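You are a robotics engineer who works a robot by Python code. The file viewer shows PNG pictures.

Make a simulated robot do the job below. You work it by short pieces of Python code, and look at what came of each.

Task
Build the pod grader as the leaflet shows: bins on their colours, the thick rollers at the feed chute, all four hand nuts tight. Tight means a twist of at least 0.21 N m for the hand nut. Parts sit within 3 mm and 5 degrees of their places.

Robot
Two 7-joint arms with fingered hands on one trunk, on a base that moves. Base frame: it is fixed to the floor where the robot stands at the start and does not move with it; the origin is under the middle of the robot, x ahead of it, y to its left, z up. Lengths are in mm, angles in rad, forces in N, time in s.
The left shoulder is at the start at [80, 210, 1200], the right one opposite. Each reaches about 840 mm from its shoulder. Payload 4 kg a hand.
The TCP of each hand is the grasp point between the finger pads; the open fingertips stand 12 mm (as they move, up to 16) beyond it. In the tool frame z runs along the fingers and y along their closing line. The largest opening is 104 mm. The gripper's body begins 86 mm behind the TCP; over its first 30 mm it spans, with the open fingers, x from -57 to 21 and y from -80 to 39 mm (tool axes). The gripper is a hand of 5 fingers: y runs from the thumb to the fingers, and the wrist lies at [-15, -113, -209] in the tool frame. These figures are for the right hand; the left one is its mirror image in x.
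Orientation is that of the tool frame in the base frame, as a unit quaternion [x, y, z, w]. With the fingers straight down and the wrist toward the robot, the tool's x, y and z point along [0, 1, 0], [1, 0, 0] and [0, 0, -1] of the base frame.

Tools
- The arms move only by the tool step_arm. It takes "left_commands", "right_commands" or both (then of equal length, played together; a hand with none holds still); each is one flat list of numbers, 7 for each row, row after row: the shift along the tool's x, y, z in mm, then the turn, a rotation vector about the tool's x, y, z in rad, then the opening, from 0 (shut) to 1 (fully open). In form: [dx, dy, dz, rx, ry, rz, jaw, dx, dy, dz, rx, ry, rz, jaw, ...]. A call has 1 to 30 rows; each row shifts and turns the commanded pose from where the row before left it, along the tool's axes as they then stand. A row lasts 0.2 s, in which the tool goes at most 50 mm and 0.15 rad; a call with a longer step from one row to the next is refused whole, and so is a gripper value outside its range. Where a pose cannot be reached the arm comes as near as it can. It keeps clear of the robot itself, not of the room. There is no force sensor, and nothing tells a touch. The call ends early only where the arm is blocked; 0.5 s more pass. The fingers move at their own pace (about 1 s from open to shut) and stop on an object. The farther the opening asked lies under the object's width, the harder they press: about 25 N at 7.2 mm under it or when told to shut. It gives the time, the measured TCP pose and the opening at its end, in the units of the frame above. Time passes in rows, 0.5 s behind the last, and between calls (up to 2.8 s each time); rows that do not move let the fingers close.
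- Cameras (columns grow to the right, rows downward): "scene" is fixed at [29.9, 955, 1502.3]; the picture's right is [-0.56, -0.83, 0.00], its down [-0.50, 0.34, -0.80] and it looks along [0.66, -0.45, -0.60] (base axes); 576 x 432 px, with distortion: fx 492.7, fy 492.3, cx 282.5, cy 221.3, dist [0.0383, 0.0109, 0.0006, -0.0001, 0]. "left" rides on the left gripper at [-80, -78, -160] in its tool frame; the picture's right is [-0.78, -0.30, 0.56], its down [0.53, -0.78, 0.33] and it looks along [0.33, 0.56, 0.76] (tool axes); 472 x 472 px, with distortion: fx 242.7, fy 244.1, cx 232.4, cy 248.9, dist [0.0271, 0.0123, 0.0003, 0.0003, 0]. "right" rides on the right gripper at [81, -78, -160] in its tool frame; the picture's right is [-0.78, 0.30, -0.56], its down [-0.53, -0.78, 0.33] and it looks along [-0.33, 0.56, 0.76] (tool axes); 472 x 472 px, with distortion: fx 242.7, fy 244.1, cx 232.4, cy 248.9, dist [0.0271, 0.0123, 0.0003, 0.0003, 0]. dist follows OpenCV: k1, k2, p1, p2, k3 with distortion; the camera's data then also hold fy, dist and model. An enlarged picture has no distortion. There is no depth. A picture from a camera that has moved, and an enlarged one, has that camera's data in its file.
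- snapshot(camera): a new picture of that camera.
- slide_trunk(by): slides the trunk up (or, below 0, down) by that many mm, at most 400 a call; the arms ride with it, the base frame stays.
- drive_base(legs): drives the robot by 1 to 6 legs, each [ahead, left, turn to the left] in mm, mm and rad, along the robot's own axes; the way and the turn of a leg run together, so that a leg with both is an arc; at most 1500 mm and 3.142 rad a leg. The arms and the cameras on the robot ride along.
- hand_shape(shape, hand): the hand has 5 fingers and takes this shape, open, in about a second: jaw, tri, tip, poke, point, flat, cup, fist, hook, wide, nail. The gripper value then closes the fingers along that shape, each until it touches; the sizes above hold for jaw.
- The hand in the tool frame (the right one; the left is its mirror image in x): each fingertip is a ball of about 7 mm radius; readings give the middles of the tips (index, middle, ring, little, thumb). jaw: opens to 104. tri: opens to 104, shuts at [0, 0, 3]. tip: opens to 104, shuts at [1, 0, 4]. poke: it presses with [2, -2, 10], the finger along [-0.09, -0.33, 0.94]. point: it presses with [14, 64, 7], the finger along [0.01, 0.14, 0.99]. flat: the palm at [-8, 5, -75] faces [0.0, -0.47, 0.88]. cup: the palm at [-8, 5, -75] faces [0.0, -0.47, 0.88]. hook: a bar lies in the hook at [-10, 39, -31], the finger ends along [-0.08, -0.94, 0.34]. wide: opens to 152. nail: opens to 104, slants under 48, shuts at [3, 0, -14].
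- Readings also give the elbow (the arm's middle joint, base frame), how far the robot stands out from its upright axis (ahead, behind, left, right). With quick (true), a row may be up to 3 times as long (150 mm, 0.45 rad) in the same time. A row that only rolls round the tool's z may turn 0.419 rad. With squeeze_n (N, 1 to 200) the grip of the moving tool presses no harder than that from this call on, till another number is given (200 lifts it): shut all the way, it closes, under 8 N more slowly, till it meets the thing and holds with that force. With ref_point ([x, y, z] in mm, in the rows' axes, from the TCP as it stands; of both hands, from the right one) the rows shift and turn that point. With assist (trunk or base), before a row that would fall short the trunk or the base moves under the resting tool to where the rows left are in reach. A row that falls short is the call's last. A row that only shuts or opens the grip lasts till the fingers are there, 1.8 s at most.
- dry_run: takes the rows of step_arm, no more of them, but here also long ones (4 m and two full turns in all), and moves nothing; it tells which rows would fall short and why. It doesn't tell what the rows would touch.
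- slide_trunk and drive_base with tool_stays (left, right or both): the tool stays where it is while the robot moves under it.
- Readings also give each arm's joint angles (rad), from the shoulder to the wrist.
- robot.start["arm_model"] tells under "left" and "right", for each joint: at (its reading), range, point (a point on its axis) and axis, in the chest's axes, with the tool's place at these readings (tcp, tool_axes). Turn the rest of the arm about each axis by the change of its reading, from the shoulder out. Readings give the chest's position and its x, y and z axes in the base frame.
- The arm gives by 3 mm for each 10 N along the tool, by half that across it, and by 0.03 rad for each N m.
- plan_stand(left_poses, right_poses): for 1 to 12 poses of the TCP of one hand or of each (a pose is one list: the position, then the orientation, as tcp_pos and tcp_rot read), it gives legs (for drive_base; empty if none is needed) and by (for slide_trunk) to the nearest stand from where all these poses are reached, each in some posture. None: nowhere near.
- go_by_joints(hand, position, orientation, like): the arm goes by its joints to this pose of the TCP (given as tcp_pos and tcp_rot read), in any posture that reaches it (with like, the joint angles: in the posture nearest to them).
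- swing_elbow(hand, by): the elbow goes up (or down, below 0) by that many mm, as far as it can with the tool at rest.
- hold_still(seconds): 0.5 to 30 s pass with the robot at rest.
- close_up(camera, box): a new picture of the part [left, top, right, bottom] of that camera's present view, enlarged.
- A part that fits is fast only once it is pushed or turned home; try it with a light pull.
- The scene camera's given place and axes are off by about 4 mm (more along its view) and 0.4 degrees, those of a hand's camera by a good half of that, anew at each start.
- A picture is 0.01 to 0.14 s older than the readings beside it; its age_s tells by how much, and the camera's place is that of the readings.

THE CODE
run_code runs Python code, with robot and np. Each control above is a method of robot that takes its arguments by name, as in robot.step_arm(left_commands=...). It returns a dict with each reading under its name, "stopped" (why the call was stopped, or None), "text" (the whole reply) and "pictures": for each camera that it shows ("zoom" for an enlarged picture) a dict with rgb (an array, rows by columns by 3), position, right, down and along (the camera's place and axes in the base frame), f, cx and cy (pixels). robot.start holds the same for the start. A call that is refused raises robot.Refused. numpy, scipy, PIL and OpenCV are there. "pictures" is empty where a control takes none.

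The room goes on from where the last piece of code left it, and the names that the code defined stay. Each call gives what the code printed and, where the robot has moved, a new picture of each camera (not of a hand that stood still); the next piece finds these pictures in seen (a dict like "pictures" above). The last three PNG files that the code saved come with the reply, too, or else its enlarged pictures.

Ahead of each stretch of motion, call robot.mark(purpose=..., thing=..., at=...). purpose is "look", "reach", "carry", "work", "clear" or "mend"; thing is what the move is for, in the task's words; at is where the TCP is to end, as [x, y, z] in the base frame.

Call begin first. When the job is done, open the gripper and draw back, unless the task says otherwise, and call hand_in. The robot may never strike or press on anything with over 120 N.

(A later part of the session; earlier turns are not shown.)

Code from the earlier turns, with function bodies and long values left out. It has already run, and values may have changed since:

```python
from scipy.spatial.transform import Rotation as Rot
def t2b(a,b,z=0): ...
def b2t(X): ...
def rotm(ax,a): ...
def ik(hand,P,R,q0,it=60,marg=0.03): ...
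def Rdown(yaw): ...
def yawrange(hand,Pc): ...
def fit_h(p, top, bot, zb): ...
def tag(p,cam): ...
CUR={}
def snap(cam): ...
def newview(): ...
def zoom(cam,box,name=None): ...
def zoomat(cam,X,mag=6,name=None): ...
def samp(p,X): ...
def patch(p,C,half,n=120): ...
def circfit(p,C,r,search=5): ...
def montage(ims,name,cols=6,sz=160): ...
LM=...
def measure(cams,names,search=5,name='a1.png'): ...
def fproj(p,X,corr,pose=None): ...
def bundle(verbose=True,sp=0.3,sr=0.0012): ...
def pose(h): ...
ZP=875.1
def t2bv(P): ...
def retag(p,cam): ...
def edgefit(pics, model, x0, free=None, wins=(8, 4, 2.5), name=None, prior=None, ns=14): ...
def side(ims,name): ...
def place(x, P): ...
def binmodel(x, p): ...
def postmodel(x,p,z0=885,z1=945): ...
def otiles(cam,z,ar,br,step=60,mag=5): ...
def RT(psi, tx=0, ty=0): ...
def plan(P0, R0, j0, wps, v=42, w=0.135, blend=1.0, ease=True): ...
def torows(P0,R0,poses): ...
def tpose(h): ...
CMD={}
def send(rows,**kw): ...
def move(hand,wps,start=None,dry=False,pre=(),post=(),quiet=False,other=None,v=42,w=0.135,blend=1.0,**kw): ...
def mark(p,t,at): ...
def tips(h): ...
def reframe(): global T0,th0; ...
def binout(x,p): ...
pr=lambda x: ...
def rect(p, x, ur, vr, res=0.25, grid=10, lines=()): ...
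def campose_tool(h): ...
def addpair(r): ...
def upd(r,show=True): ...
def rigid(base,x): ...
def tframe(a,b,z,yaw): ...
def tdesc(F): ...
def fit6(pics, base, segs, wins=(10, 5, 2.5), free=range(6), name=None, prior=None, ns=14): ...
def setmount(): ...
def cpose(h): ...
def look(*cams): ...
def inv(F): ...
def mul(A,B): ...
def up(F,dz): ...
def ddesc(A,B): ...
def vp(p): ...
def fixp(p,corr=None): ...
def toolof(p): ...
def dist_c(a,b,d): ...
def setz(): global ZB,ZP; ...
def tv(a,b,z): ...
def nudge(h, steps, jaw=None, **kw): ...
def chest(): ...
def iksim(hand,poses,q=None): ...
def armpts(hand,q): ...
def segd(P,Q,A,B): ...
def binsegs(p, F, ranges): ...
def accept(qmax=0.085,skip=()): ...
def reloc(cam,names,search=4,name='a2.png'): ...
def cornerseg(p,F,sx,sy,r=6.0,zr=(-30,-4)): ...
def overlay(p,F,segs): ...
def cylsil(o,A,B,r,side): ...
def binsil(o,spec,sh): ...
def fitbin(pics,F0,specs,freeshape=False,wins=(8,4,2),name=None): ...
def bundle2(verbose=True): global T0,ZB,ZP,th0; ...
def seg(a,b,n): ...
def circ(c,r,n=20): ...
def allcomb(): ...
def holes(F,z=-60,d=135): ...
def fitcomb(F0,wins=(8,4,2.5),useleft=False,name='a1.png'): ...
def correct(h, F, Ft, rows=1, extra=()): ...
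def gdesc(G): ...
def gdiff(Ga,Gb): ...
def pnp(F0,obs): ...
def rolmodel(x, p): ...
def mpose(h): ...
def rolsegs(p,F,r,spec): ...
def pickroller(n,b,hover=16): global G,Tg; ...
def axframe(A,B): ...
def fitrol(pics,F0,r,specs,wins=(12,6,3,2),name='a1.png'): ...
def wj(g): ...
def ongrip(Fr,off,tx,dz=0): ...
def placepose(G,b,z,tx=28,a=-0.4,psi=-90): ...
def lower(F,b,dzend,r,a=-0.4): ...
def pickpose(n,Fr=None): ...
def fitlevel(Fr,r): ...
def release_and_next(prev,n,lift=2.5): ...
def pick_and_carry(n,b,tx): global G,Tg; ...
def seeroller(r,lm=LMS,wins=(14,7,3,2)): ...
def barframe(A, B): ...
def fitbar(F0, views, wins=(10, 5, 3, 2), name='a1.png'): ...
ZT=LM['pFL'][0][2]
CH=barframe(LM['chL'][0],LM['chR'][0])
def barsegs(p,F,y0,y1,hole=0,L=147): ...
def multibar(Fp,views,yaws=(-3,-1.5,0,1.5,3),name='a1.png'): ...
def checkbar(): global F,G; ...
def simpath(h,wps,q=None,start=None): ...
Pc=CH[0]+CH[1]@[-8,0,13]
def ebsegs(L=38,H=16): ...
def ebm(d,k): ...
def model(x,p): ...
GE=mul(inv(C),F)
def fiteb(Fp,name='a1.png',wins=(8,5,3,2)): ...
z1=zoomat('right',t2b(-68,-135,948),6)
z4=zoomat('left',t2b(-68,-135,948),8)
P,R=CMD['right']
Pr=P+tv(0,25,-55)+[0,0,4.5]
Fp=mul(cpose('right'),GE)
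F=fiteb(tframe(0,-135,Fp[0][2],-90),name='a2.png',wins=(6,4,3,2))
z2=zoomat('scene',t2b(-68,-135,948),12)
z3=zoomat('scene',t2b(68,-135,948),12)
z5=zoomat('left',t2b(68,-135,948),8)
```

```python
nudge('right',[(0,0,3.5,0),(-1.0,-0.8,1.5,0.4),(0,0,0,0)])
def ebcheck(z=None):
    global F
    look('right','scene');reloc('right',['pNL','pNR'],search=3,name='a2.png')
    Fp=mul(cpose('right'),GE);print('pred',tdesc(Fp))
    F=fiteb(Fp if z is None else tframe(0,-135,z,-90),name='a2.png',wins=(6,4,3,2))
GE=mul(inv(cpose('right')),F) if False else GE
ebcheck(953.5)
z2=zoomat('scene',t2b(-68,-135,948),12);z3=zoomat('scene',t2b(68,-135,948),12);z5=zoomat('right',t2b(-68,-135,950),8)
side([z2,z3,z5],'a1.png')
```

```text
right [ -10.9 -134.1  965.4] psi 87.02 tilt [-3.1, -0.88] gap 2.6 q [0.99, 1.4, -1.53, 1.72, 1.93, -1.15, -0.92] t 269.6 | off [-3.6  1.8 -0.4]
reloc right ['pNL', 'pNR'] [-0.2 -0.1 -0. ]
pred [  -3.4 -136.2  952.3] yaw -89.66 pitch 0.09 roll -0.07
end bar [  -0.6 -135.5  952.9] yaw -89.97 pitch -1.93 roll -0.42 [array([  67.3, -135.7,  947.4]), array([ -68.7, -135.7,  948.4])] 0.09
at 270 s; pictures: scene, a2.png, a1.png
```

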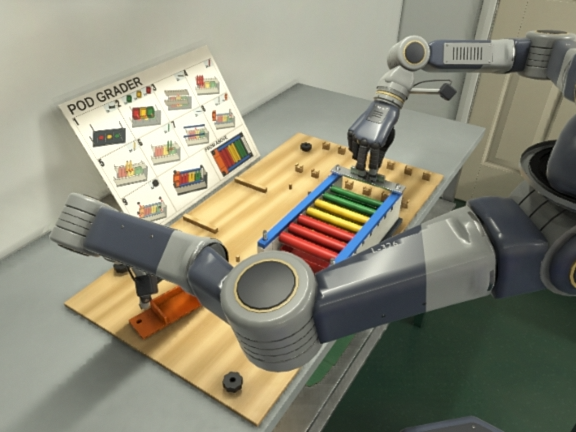

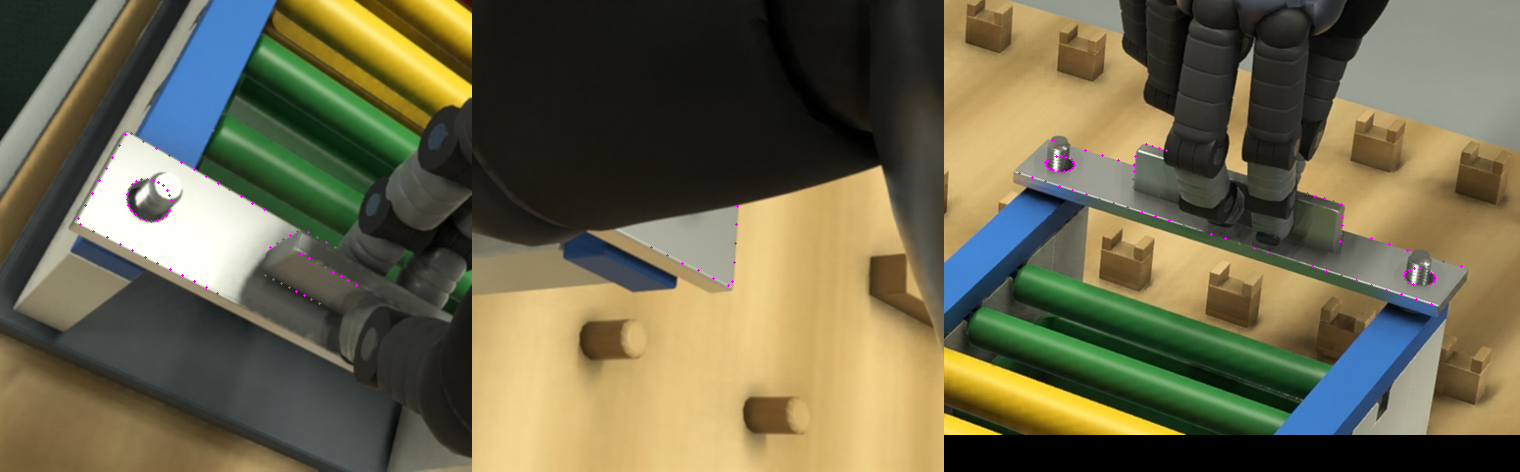

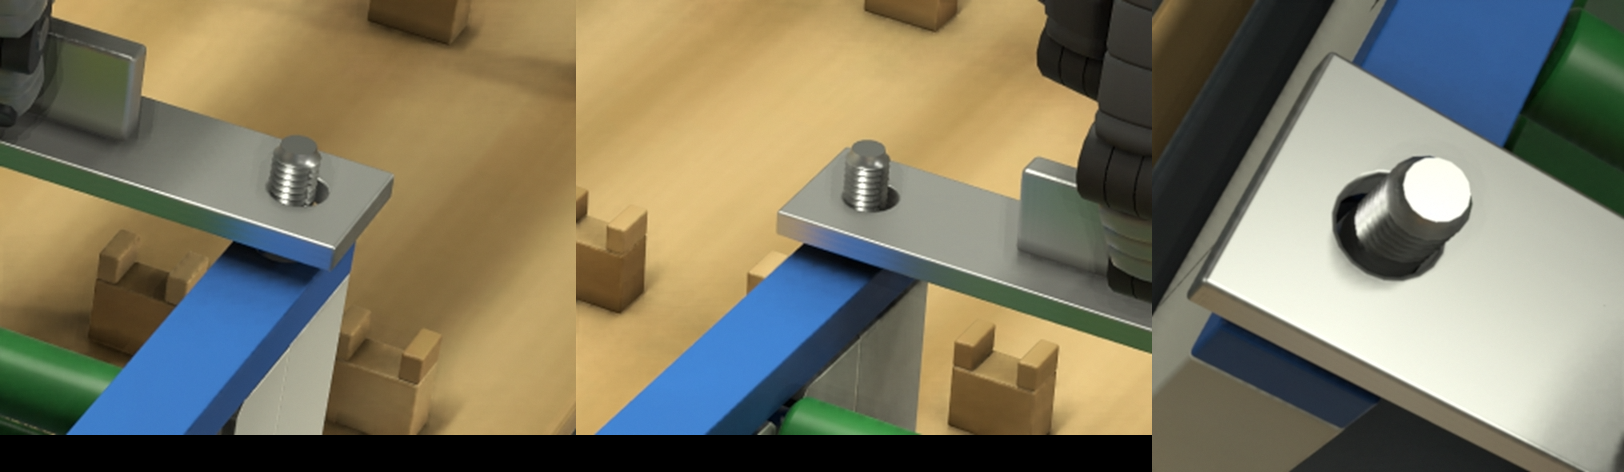

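```python
nudge('right',[(0.3,0.6,-1,0),(0,0,-2,0),(0,0,-2.5,0)])
ebcheck()
z2=zoomat('scene',t2b(-68,-135,948),12);z3=zoomat('scene',t2b(68,-135,948),12);z5=zoomat('right',t2b(-68,-135,950),8)
side([z2,z3,z5],'a1.png')
```

```text
right [  -9.4 -131.9  960.9] psi 87.02 tilt [-3.1, -0.88] gap 2.6 q [0.99, 1.39, -1.54, 1.7, 1.93, -1.15, -0.92] t 270.4 | off [-2.5  3.4  0.6]
reloc right ['pNR'] [ 0.  -1.2 -0.7]
pred [  -1.8 -136.1  947.8] yaw -89.77 pitch 0.12 roll -0.06
end bar [  -2.2 -135.2  948.1] yaw -90.17 pitch -1.18 roll -0.08 [array([  65.7, -135.5,  943. ]), array([ -70.3, -135.1,  943.2])] 0.07
at 270 s; pictures: scene, right, a2.png, a1.png
```

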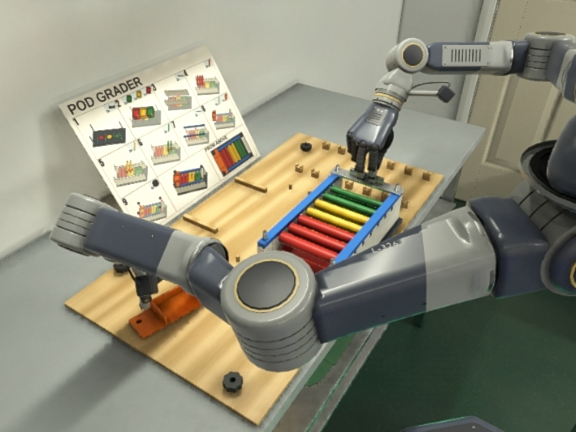

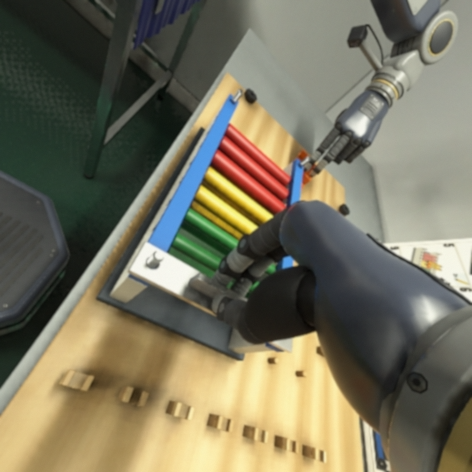

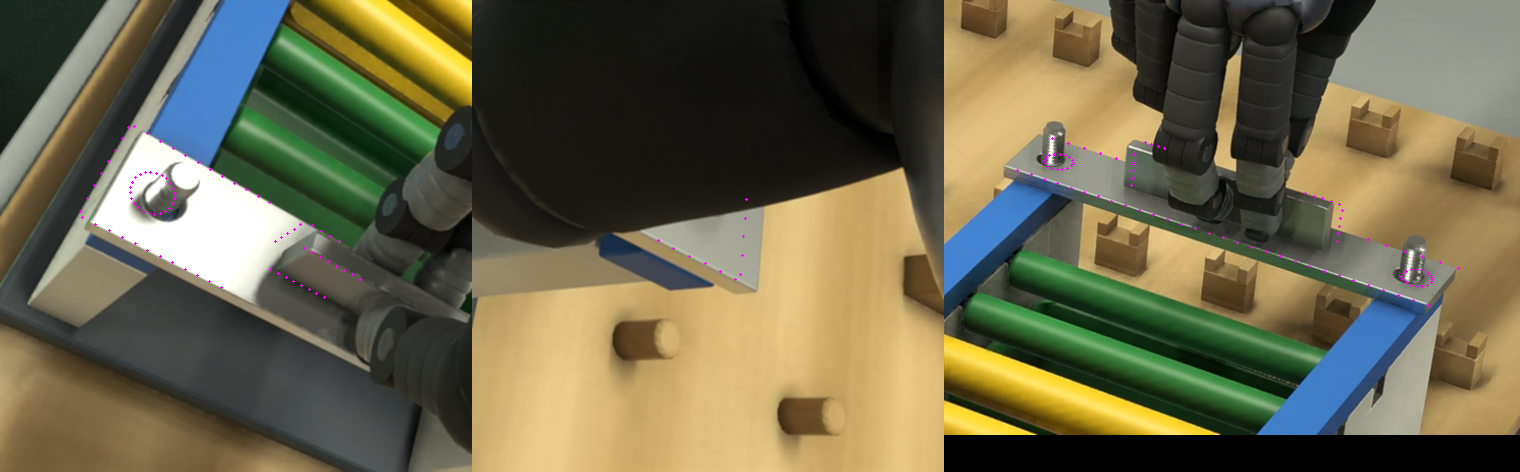

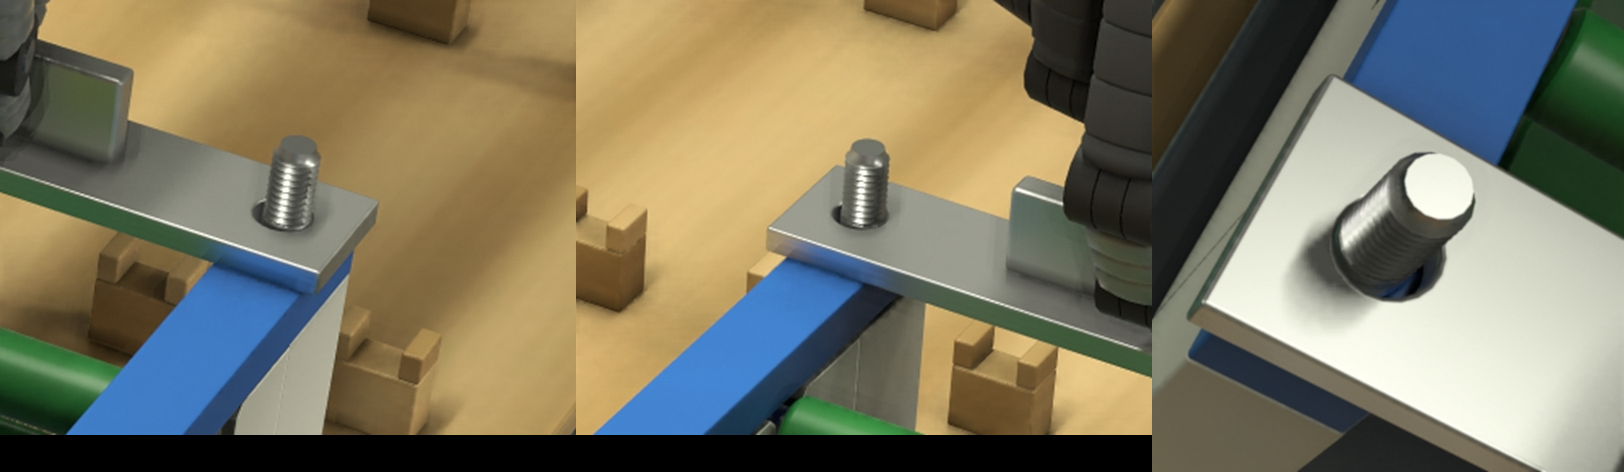

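```python
mark('clear','end bar',CMD['right'][0]+tv(0,-25,55))
nudge('right',[(0,0,0,0,wj(22)),(0,0,12,0,wj(26)),(0,-8,23,0,wj(34)),(0,-17,20,0,wj(42))])
mark('reach','feed chute',Pc)
nudge('left',[(-1,-0.6,-10,0,wj(90)),(0,0,-10,0,wj(88)),(0,0,-6,0,wj(88))])
look('left','right','scene');reloc('left',['chL','chR'],search=4,name='a3.png')
C=cpose('left');GC0=mul(inv(C),CH);T=tips('left');print(b2t(C[0]),[(inv(GC0)[0]+inv(GC0)[1]@T[i]).round(1) for i in(0,1,4)])
z1=zoomat('left',CH[0],2);side([z1,zoomat('scene',t2b(0,-135,950),6)],'a1.png')
```

```text
right [  -9.9 -158.6 1013.5] psi 87.02 tilt [-3.1, -0.88] gap 40.3 q [1.04, 1.49, -1.43, 1.7, 2.04, -1.26, -0.93] t 273.3 | off [-2.9  1.7 -1.8]
left [152.3 287.8 877.7] psi -106.22 tilt [0.14, 11.97] gap 86.4 q [0.66, 1.32, -1.47, 0.59, 2.02, -1.5, -2.06] t 274.3 | off [1.9 1.  1.8]
reloc left ['chL'] [0.  0.3 0. ]
[152.5 287.8 877.3] [array([-14.7, -50.4,   8.2]), array([  2.5, -50.6,  10.9]), array([-6.3, 52.5, 10.2])]
at 274 s; pictures: scene, right, left, a3.png, a1.png
```

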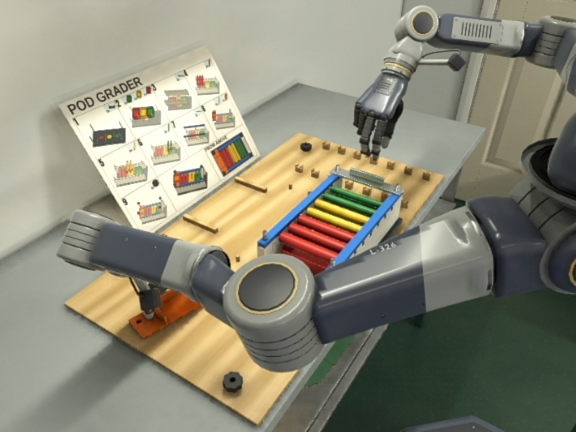

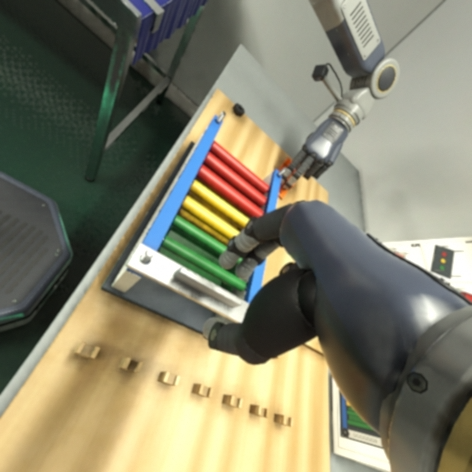

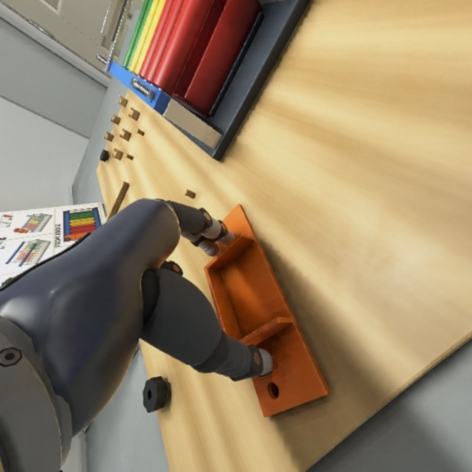

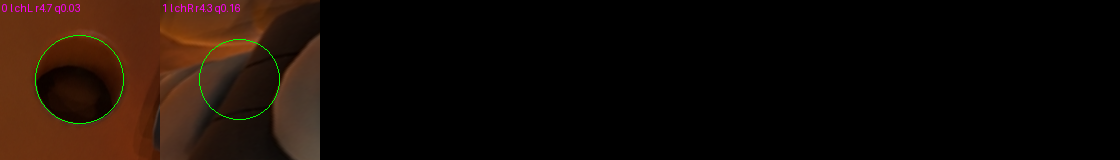

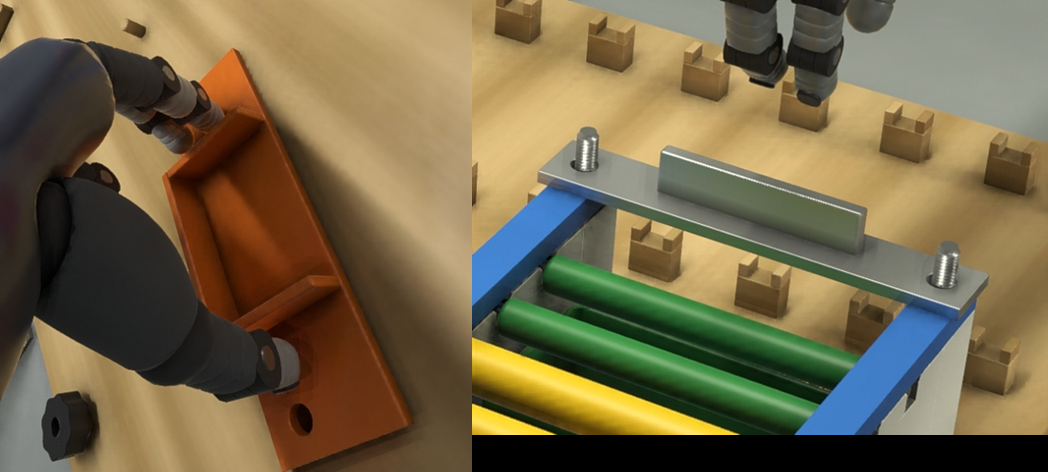

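```python
def chs(k,d=None):
    X0,Y,Wy,Hh=CD if d is None else d
    if k=='l': return circ((0,68,0),4.9,24)+seg((X0+1,Y,0),(12,Y,0),12)+seg((X0,Y-1,0),(X0,42,0),10)+seg((X0,-42,0),(X0,-Y+1,0),8)+seg((X0+1,-Y,0),(-15,-Y,0),6)+seg((X0+2,-Wy,Hh),(12,-Wy,Hh),10)+seg((X0+2,Wy-4,Hh),(-12,Wy-4,Hh),6)+seg((15,-Wy+1,Hh),(15,0,Hh),8)
CD=np.array([-35,80,38,16.])
zc=zoomat('left',CH[0]+CH[1]@[-10,15,0],2)
def model(x,p):
    return np.array(chs('l',x))@CH[1].T+CH[0]
x,q=edgefit([zc],model,CD,wins=(5,3,2),ns=1,name='a2.png');print(x.round(2),q);CD=x
Fa,q=fit6([zc],CH,[chs('l')],wins=(4,3,2),ns=1);print('before',ddesc(Fa,CH),q)
P,R=CMD['left']
mark('carry','feed chute',P+[0,0,32])
move('left',[(P+tv(0,0,32),R,0,14)],start=CMD['left'],pre=(0,0),squeeze_n=10)
print(tips('left'))
look('left','scene');C=cpose('left');Fp=mul(C,GC0)
zc=zoomat('left',Fp[0]+Fp[1]@[-10,15,0],2)
F,q=fit6([zc],Fp,[chs('l')],wins=(10,6,3,2),ns=1,name='a1.png');print(tdesc(F),q);GC=mul(inv(C),F);print(gdiff(GC0,GC))
```

```text
[-36.  80.  38.  17.] 0.051175582966703576
before (array([-0.1, -0. ,  0.2]), [-0.1, 0.15, -0.11]) 0.10196432970036888
left [152.4 285.2 909. ] psi -106.22 tilt [0.14, 11.97] gap 71.1 q [0.68, 1.37, -1.44, 0.64, 2.01, -1.53, -2.0] t 277.0 | off [ 1.9 -1.6  1.1] [0.1, -0.03, 0.21]
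[[ -9.4  43.4   4.4]
 [  9.   44.2   3.4]
 [ 24.5  -3.7 -66.3]
 [ 36.9  -5.9 -70.3]
 [  0.  -42.1   2.7]]
[156.4 283.1 897.1] yaw -16.30 pitch -4.57 roll -0.16 0.05687867617320589
([-1.46, 1.65, -1.47], [-0.34, 4.52, 0.2])
at 277 s; pictures: scene, left, a2.png, a1.png
```

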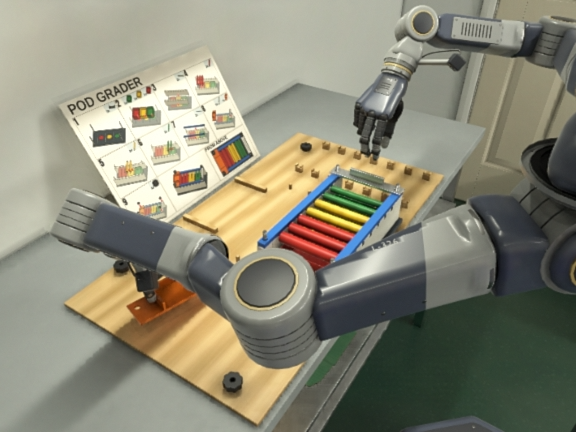

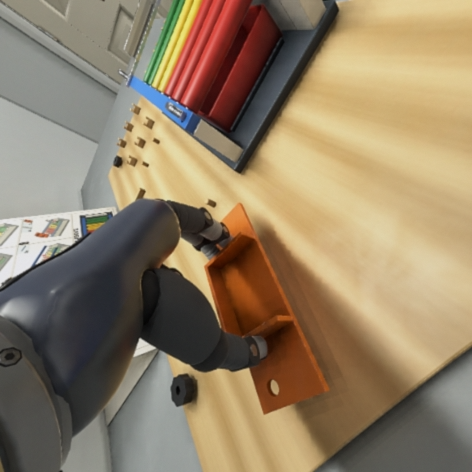

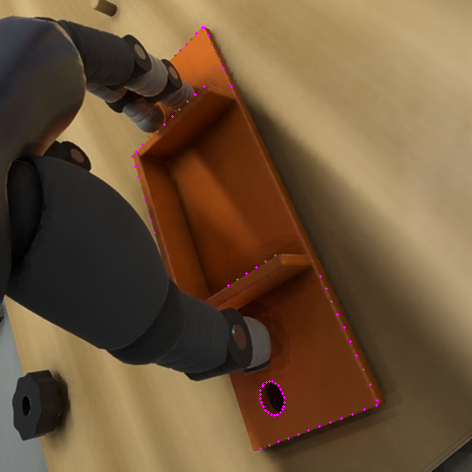

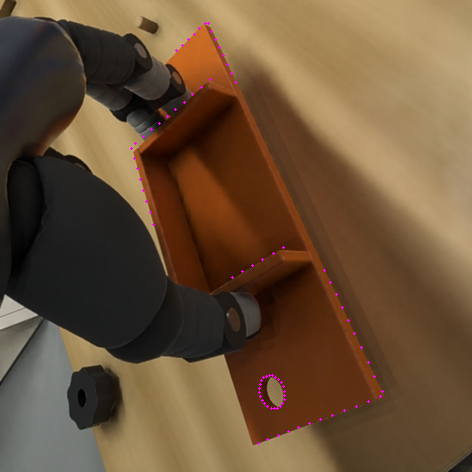

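```python
Fh=tframe(0,135,ZT+5+7,90);H=mul(Fh,inv(GC));print(b2t(H[0]),np.degrees(Rot.from_matrix(RT(0).T@H[1]).as_rotvec()))
P,R=CMD['left']
w=[(t2b(125,270,985),RT(-88,0,11),0,28),(t2b(45,185,1008),RT(-30,0,9),0,30),(H[0]+tv(0,4,14),H[1],0,25),(H[0],H[1],0,12)]
move('left',w,start=CMD['left'],dry=True)
mark('carry','feed chute',H[0])
move('left',w,start=CMD['left'])
look('left','scene','right')
side([CUR['left'],CUR['scene'],CUR['right']],'a0.png')
C=cpose('left');Fp=mul(C,GC)
zc=zoomat('left',Fp[0]+Fp[1]@[-10,15,0],2)
F,q=fit6([zc],Fp,[chs('l')],wins=(10,6,3,2),ns=1,name='a1.png');print(tdesc(F),q,holes(F,-5,68));print(gdiff(GC,mul(inv(C),F)))
```

```text
[ -2.2 130.7 987.1] [ 0.3  7.5 -0.1]
left 17 rows: every row is in reach
left fingertips at the last pose, as now bent (base frame): [[597.0, 577.0, 982.0], [590.0, 593.0, 984.0], [544.0, 581.0, 1056.0], [538.0, 591.0, 1062.0], [514.0, 552.0, 984.0]]
left [  0.2 128.9 986.7] psi -0.33 tilt [0.35, 7.92] gap 72.0 q [0.68, 1.58, -1.58, 2.09, 0.92, -1.58, 1.37] t 281.4 | off [ 2.4 -1.8 -0.4] [-0.01, 0.45, 0.43]
[  2.2 132.8 972.2] yaw 90.38 pitch 3.62 roll 0.02 0.09660150480543134 [array([-65.8, 132. , 967.3]), array([ 70.2, 132.9, 967.2])]
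([0.95, -0.52, 2.36], [0.04, -4.05, -0.72])
at 281 s; pictures: scene, left, a0.png, a1.png
```

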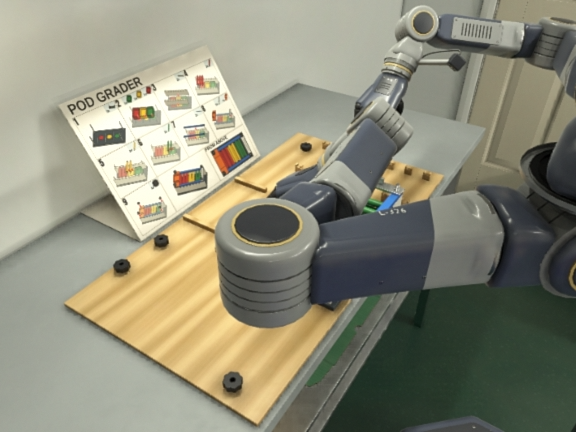

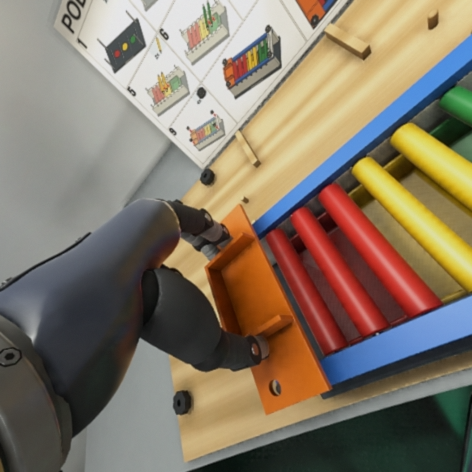

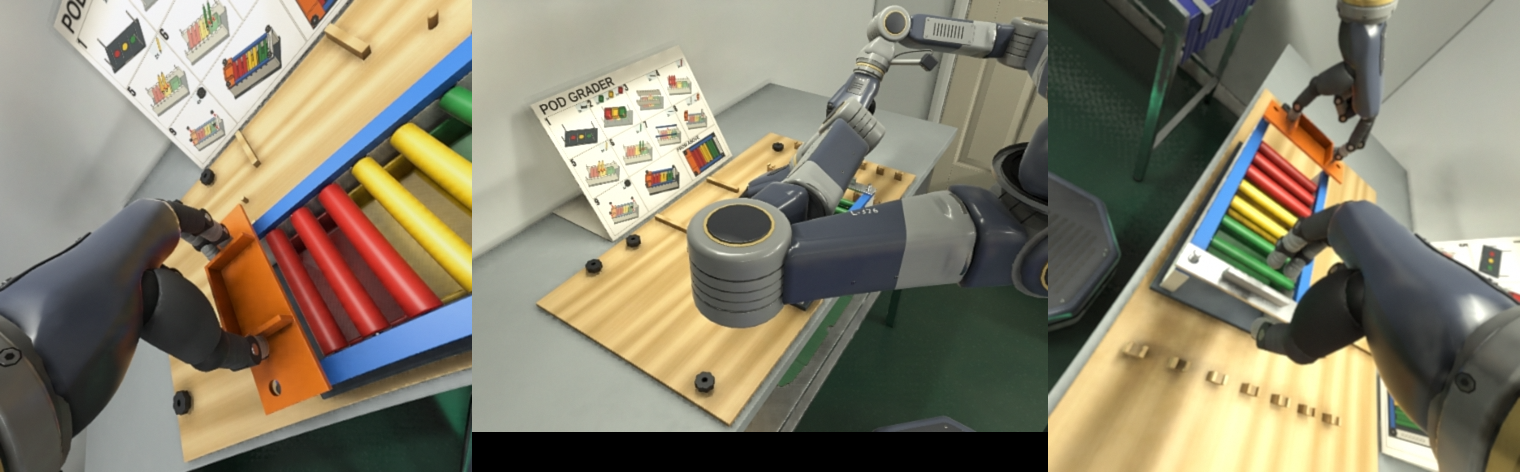

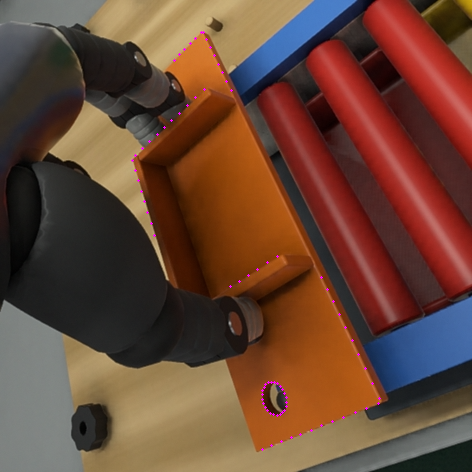

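```python
reloc('left',['k1','k3'],search=4,name='a2.png');reloc('right',['pNR'],search=3,name='a3.png')
C=cpose('left')
zc=zoomat('left',F[0]+F[1]@[-10,15,0],2);zr=zoomat('right',F[0]+F[1]@[-10,0,0],4.5)
zr1=zoomat('right',t2b(-68,130,960),10);zr2=zoomat('right',t2b(68,130,960),10);zl1=zoomat('left',t2b(-68,130,962),6)
def chall():
    X0,Y,Wy,Hh=CD
    return seg((X0,-Y,0),(X0,Y,0),12)+seg((X0,-Y,-5),(X0,Y,-5),12)+seg((X0,Y,0),(15,Y,0),6)+seg((X0,-Y,0),(15,-Y,0),6)+seg((15,-Wy,Hh),(15,Wy,Hh),10)+seg((X0,Wy,Hh),(15,Wy,Hh),6)+seg((X0,-Wy,Hh),(15,-Wy,Hh),6)+circ((0,68,0),4.9,10)+circ((0,-68,0),4.9,10)
side([zr,overlay(zr,F,chall()),zr1,zr2,zl1],'a1.png')
```

```text
reloc left ['k1', 'k3'] [-0.3 -0.  -0.4]
reloc right ['pNR'] [-0.4  0.1  0.1]
at 281 s; pictures: a2.png, a3.png, a1.png
```

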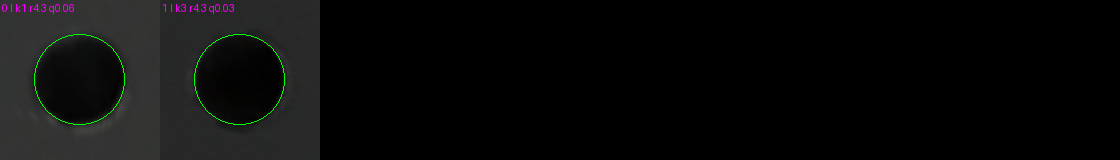

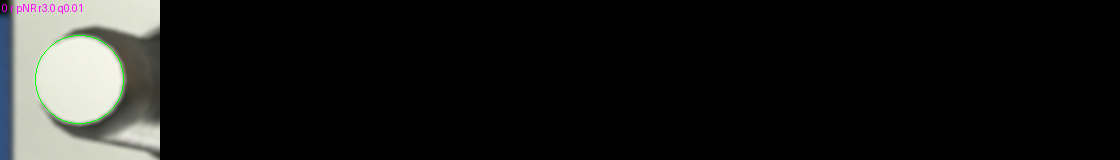

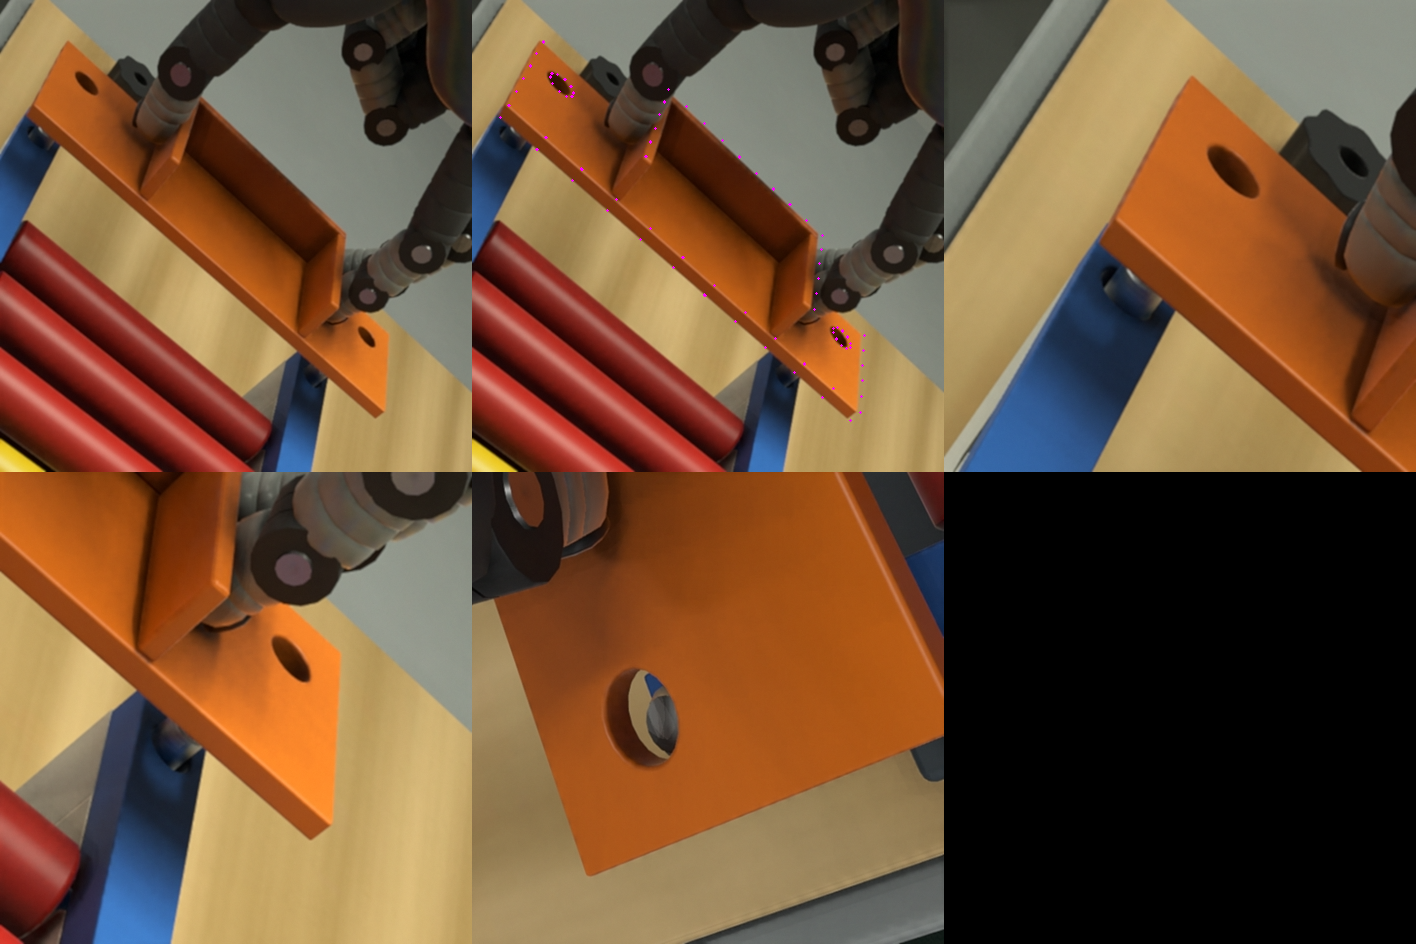

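```python
def chs(k,d=None):
    X0,Y,Wy,Hh,X1=CD if d is None else d
    if k=='l': return circ((0,68,0),4.9,24)+seg((X0+1,Y,0),(X1-2,Y,0),12)+seg((X0,Y-1,-5),(X0,-Y+1,-5),24)+seg((X0+1,-Y,0),(-15,-Y,0),6)+seg((X1,-Wy+1,Hh),(X1,0,Hh),8)+seg((X1,Y-1,0),(X1,55,0),8)
    if k=='r': return circ((0,68,0),4.9,16)+circ((0,-68,0),4.9,16)+seg((X0+1,Y,0),(X1-2,Y,0),10)+seg((X0+1,-Y,0),(X1-2,-Y,0),10)+seg((X0,Y-1,-5),(X0,-Y+1,-5),24)+seg((X1,-Wy+1,Hh),(X1,30,Hh),12)+seg((X1,Y-1,0),(X1,55,0),6)
kk={id(zc['rgb']):'l',id(zr['rgb']):'r'};F1=F
def model(x,p):
    P,R=rigid(F1,x[:6]);return np.array(chs(kk[id(p['rgb'])],x[6:]))@R.T+P
x,q=edgefit([zc,zr],model,np.r_[np.zeros(6),-35,80,38,16,15],free=[0,1,2,3,4,5,6,7,9,10],wins=(8,5,3,2),ns=1,name='a1.png');F=rigid(F1,x[:6]);CD=x[6:];print(tdesc(F),x[6:].round(2),q,holes(F,-5,68))
GC=mul(inv(C),F);print(gdiff(GC0,GC))
```

```text
[  1.4 133.1 971.7] yaw 90.65 pitch 4.14 roll 0.31 [-35.9  79.9  38.   16.7  15. ] 0.08880378600725386 [array([-66.6, 132. , 967.1]), array([ 69.3, 133.5, 966.4])]
([-0.33, 0.99, 0.92], [-0.07, -0.04, -0.72])
at 281 s; pictures: a1.png
```

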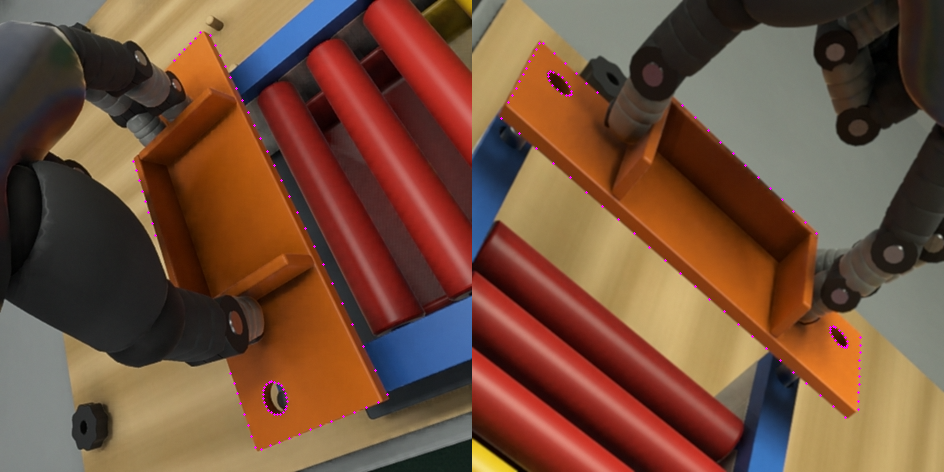

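```python
Ft=tframe(0,135,ZT+5+3,90)
mark('carry','feed chute',mul(Ft,inv(GC))[0])
correct('left',F,Ft,rows=2)
def chcheck(Fp=None):
    global F,GC
    look('left','right');reloc('left',['k1','k3'],search=4,name='a2.png');reloc('right',['pNR'],search=3,name='a2.png')
    C=cpose('left');Fp=mul(C,GC) if Fp is None else Fp;print('pred',tdesc(Fp),holes(Fp,-5,68))
    zc=zoomat('left',Fp[0]+Fp[1]@[-10,15,0],2);zr=zoomat('right',Fp[0]+Fp[1]@[-10,0,0],4.5)
    F,q=fit6([zc,zr],Fp,[chs('l'),chs('r')],wins=(7,5,3,2),ns=1,name='a2.png');print('chute',tdesc(F),round(q,2),holes(F,-5,68))
    print(gdiff(GC,mul(inv(C),F)))
    zl=zoomat('left',F[0]+F[1]@[0,68,-2],9);im=overlay(zl,(LM['pNL'][0],np.eye(3)),circ((0,0,0),3,8))
    side([im,zoomat('right',F[0]+F[1]@[-15,68,-5],9),zoomat('right',F[0]+F[1]@[-15,-68,-5],9)],'a1.png')
chcheck()
```

```text
left [ -2.  129.5 984.8] psi -0.58 tilt [0.13, 12.1] gap 71.1 q [0.63, 1.6, -1.6, 2.08, 0.92, -1.63, 1.37] t 282.3 | off [ 1.8 -2.  -0.6]
reloc left ['k1', 'k3'] [-0.2 -0.2  0.4]
reloc right ['pNR'] [-0.4  0.   0.1]
pred [  0.1 136.4 970.7] yaw 90.22 pitch 0.15 roll -0.10 [array([-67.9, 136.1, 965.6]), array([ 68.1, 136.6, 965.9])]
chute [  0.  136.7 971.4] yaw 89.64 pitch 0.21 roll 0.53 0.1 [array([-68. , 137.1, 967. ]), array([ 68. , 136.3, 965.8])]
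([0.47, -0.09, -0.58], [0.49, -0.06, 0.69])
at 282 s; pictures: scene, left, a2.png, a1.png
```

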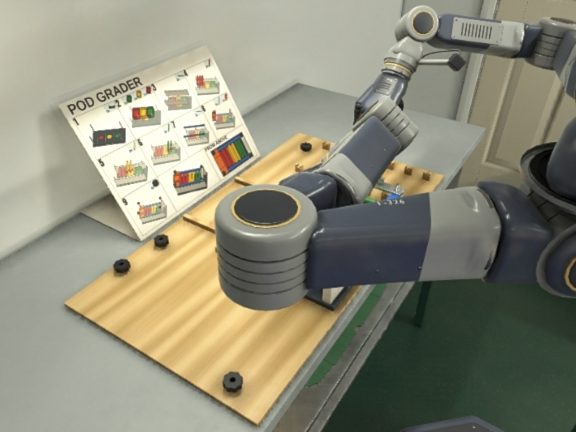

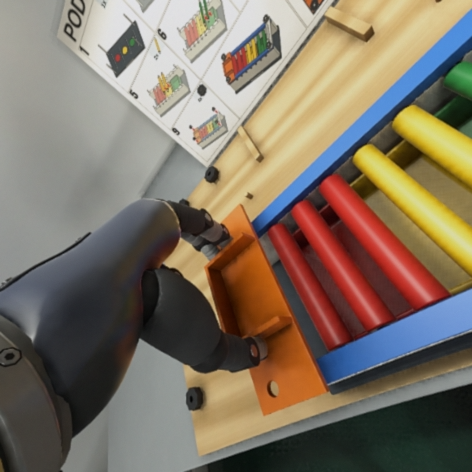

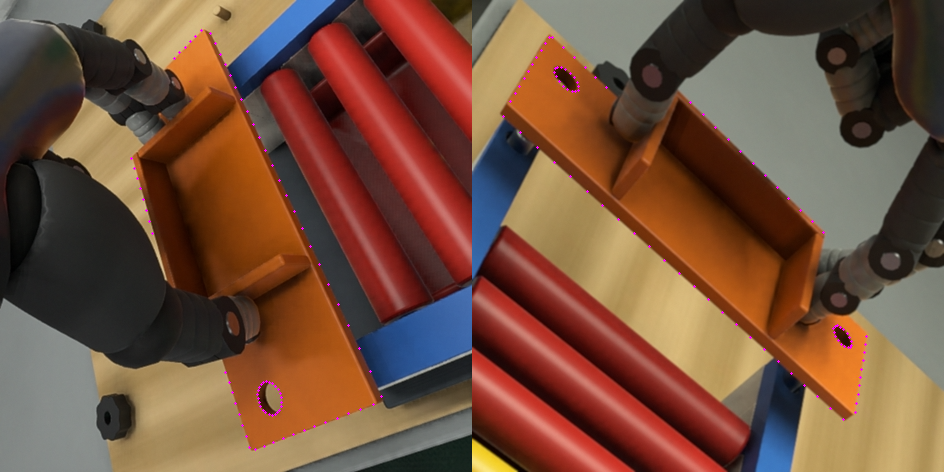

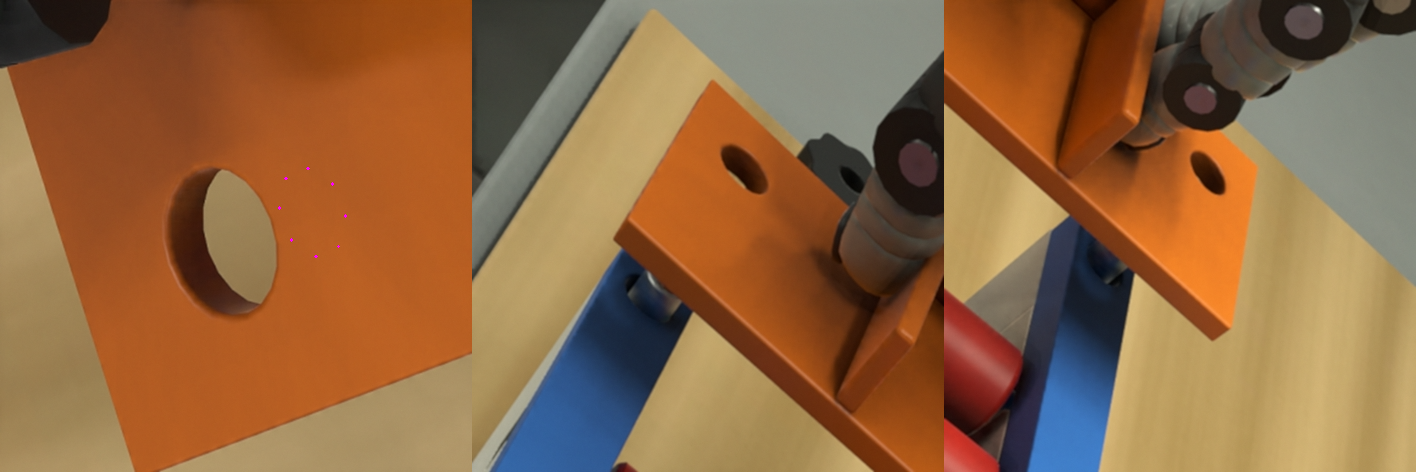

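```python
GC=mul(inv(cpose('left')),F)
nudge('left',[(-0.2,-1.6,-1,0.25),(0,0,-3,0),(0,0,-4,0)])
chcheck()
```

```text
left [ -3.2 127.5 975.7] psi -0.52 tilt [0.16, 11.94] gap 71.1 q [0.62, 1.58, -1.63, 2.08, 0.88, -1.62, 1.39] t 283.4 | off [ 0.7 -2.4 -1.7]
reloc left ['k1', 'k3'] [ 0.1 -0.5 -0.2]
reloc right ['pNR'] [-0.4  0.1  0.1]
pred [ -0.3 135.3 962.6] yaw 89.67 pitch 0.29 roll 0.65 [array([-68.3, 135.7, 958.4]), array([ 67.7, 134.9, 956.9])]
chute [ -0.2 135.8 962. ] yaw 89.47 pitch 0.00 roll 0.50 0.11 [array([-68.2, 136.4, 957.6]), array([ 67.8, 135.2, 956.4])]
([0.31, 0.09, 0.69], [-0.19, 0.28, 0.16])
at 283 s; pictures: scene, left, a2.png, a1.png
```

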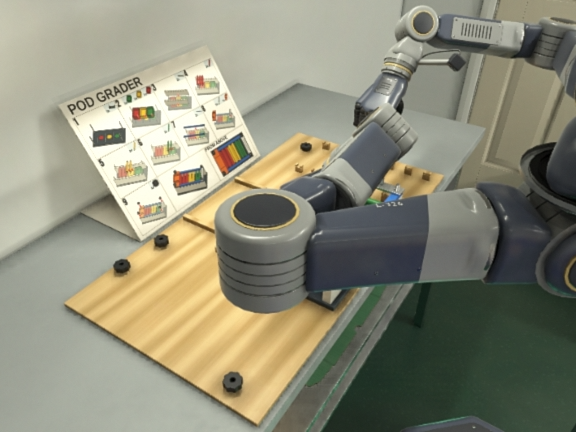

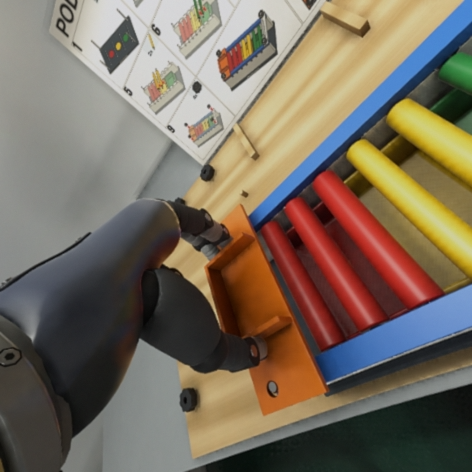

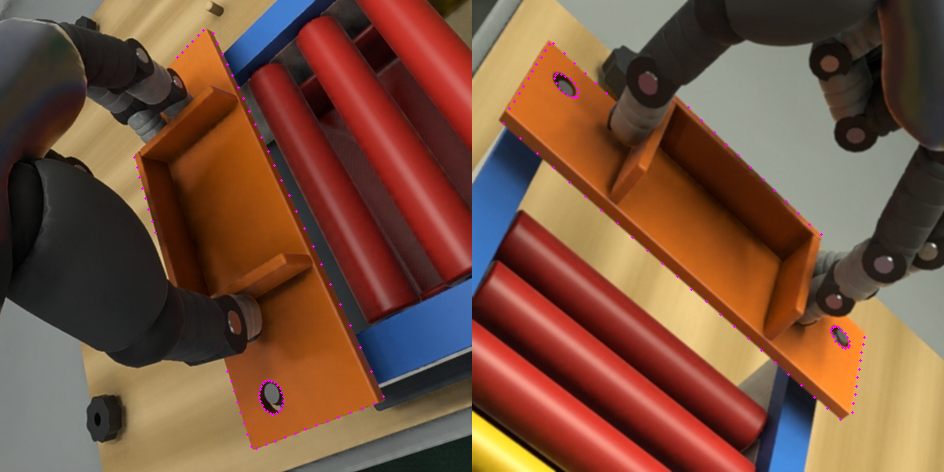

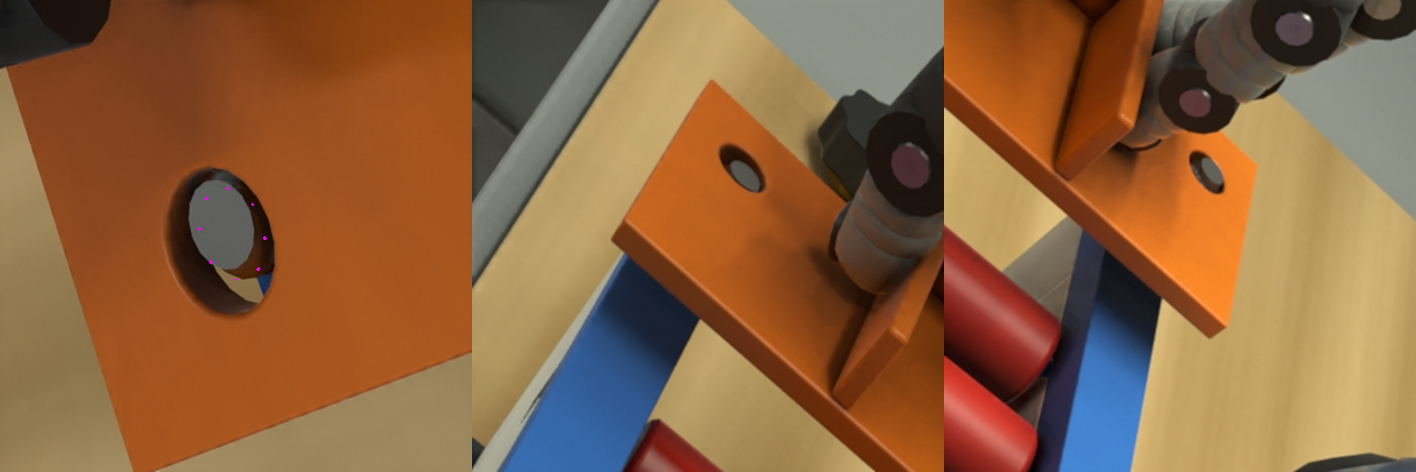

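```python
mark('carry','feed chute',CMD['left'][0]+[0,0,-14])
nudge('left',[(0.3,-0.3,-3,0.3),(0,0,-4,0),(0,0,-4,0),(0,0,-3,0)])
def chcheck(Fp=None):
    global F,GC
    look('left','right');reloc('left',['k1','k3','pNL'],search=2.5,name='a3.png');reloc('right',['pNR','pNL','pFL'],search=2,name='a2.png')
    C=cpose('left');Fp=mul(C,GC) if Fp is None else Fp;print('pred',tdesc(Fp),holes(Fp,-5,68))
    zc=zoomat('left',Fp[0]+Fp[1]@[-10,15,0],2);zr=zoomat('right',Fp[0]+Fp[1]@[-10,0,0],4.5)
    F,q=fit6([zc,zr],Fp,[chs('l'),chs('r')],wins=(7,5,3,2),ns=1,name='a2.png');print('chute',tdesc(F),round(q,2),holes(F,-5,68))
    print(gdiff(GC,mul(inv(C),F)))
    zl=zoomat('left',F[0]+F[1]@[0,68,-2],9);im=overlay(zl,(LM['pNL'][0],np.eye(3)),circ((0,0,0),3,8))
    side([im,zoomat('right',F[0]+F[1]@[-15,68,-5],9),zoomat('right',F[0]+F[1]@[-15,-68,-5],9)],'a1.png')
chcheck()
```

```text
left [ -2.4 127.6 963.2] psi -0.01 tilt [0.17, 12.04] gap 71.1 q [0.61, 1.56, -1.68, 2.08, 0.84, -1.61, 1.42] t 284.5 | off [ 1.2 -2.  -0.2]
reloc left ['k1', 'k3', 'pNL'] [ 0.4  0.1 -1.1]
reloc right ['pNR', 'pNL', 'pFL'] [-0.3 -0.   0.2]
pred [ -0.9 134.3 949.3] yaw 90.18 pitch 0.18 roll 0.63 [array([-68.9, 134.1, 945.1]), array([ 67. , 134.5, 943.6])]
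chute [ -0.7 134.3 949.6] yaw 90.00 pitch -0.19 roll 0.52 0.1 [array([-68.8, 134.3, 945.2]), array([ 67.2, 134.3, 944. ])]
([0.07, 0.15, -0.26], [-0.14, 0.37, 0.15])
at 285 s; pictures: scene, left, a3.png, a2.png, a1.png
```

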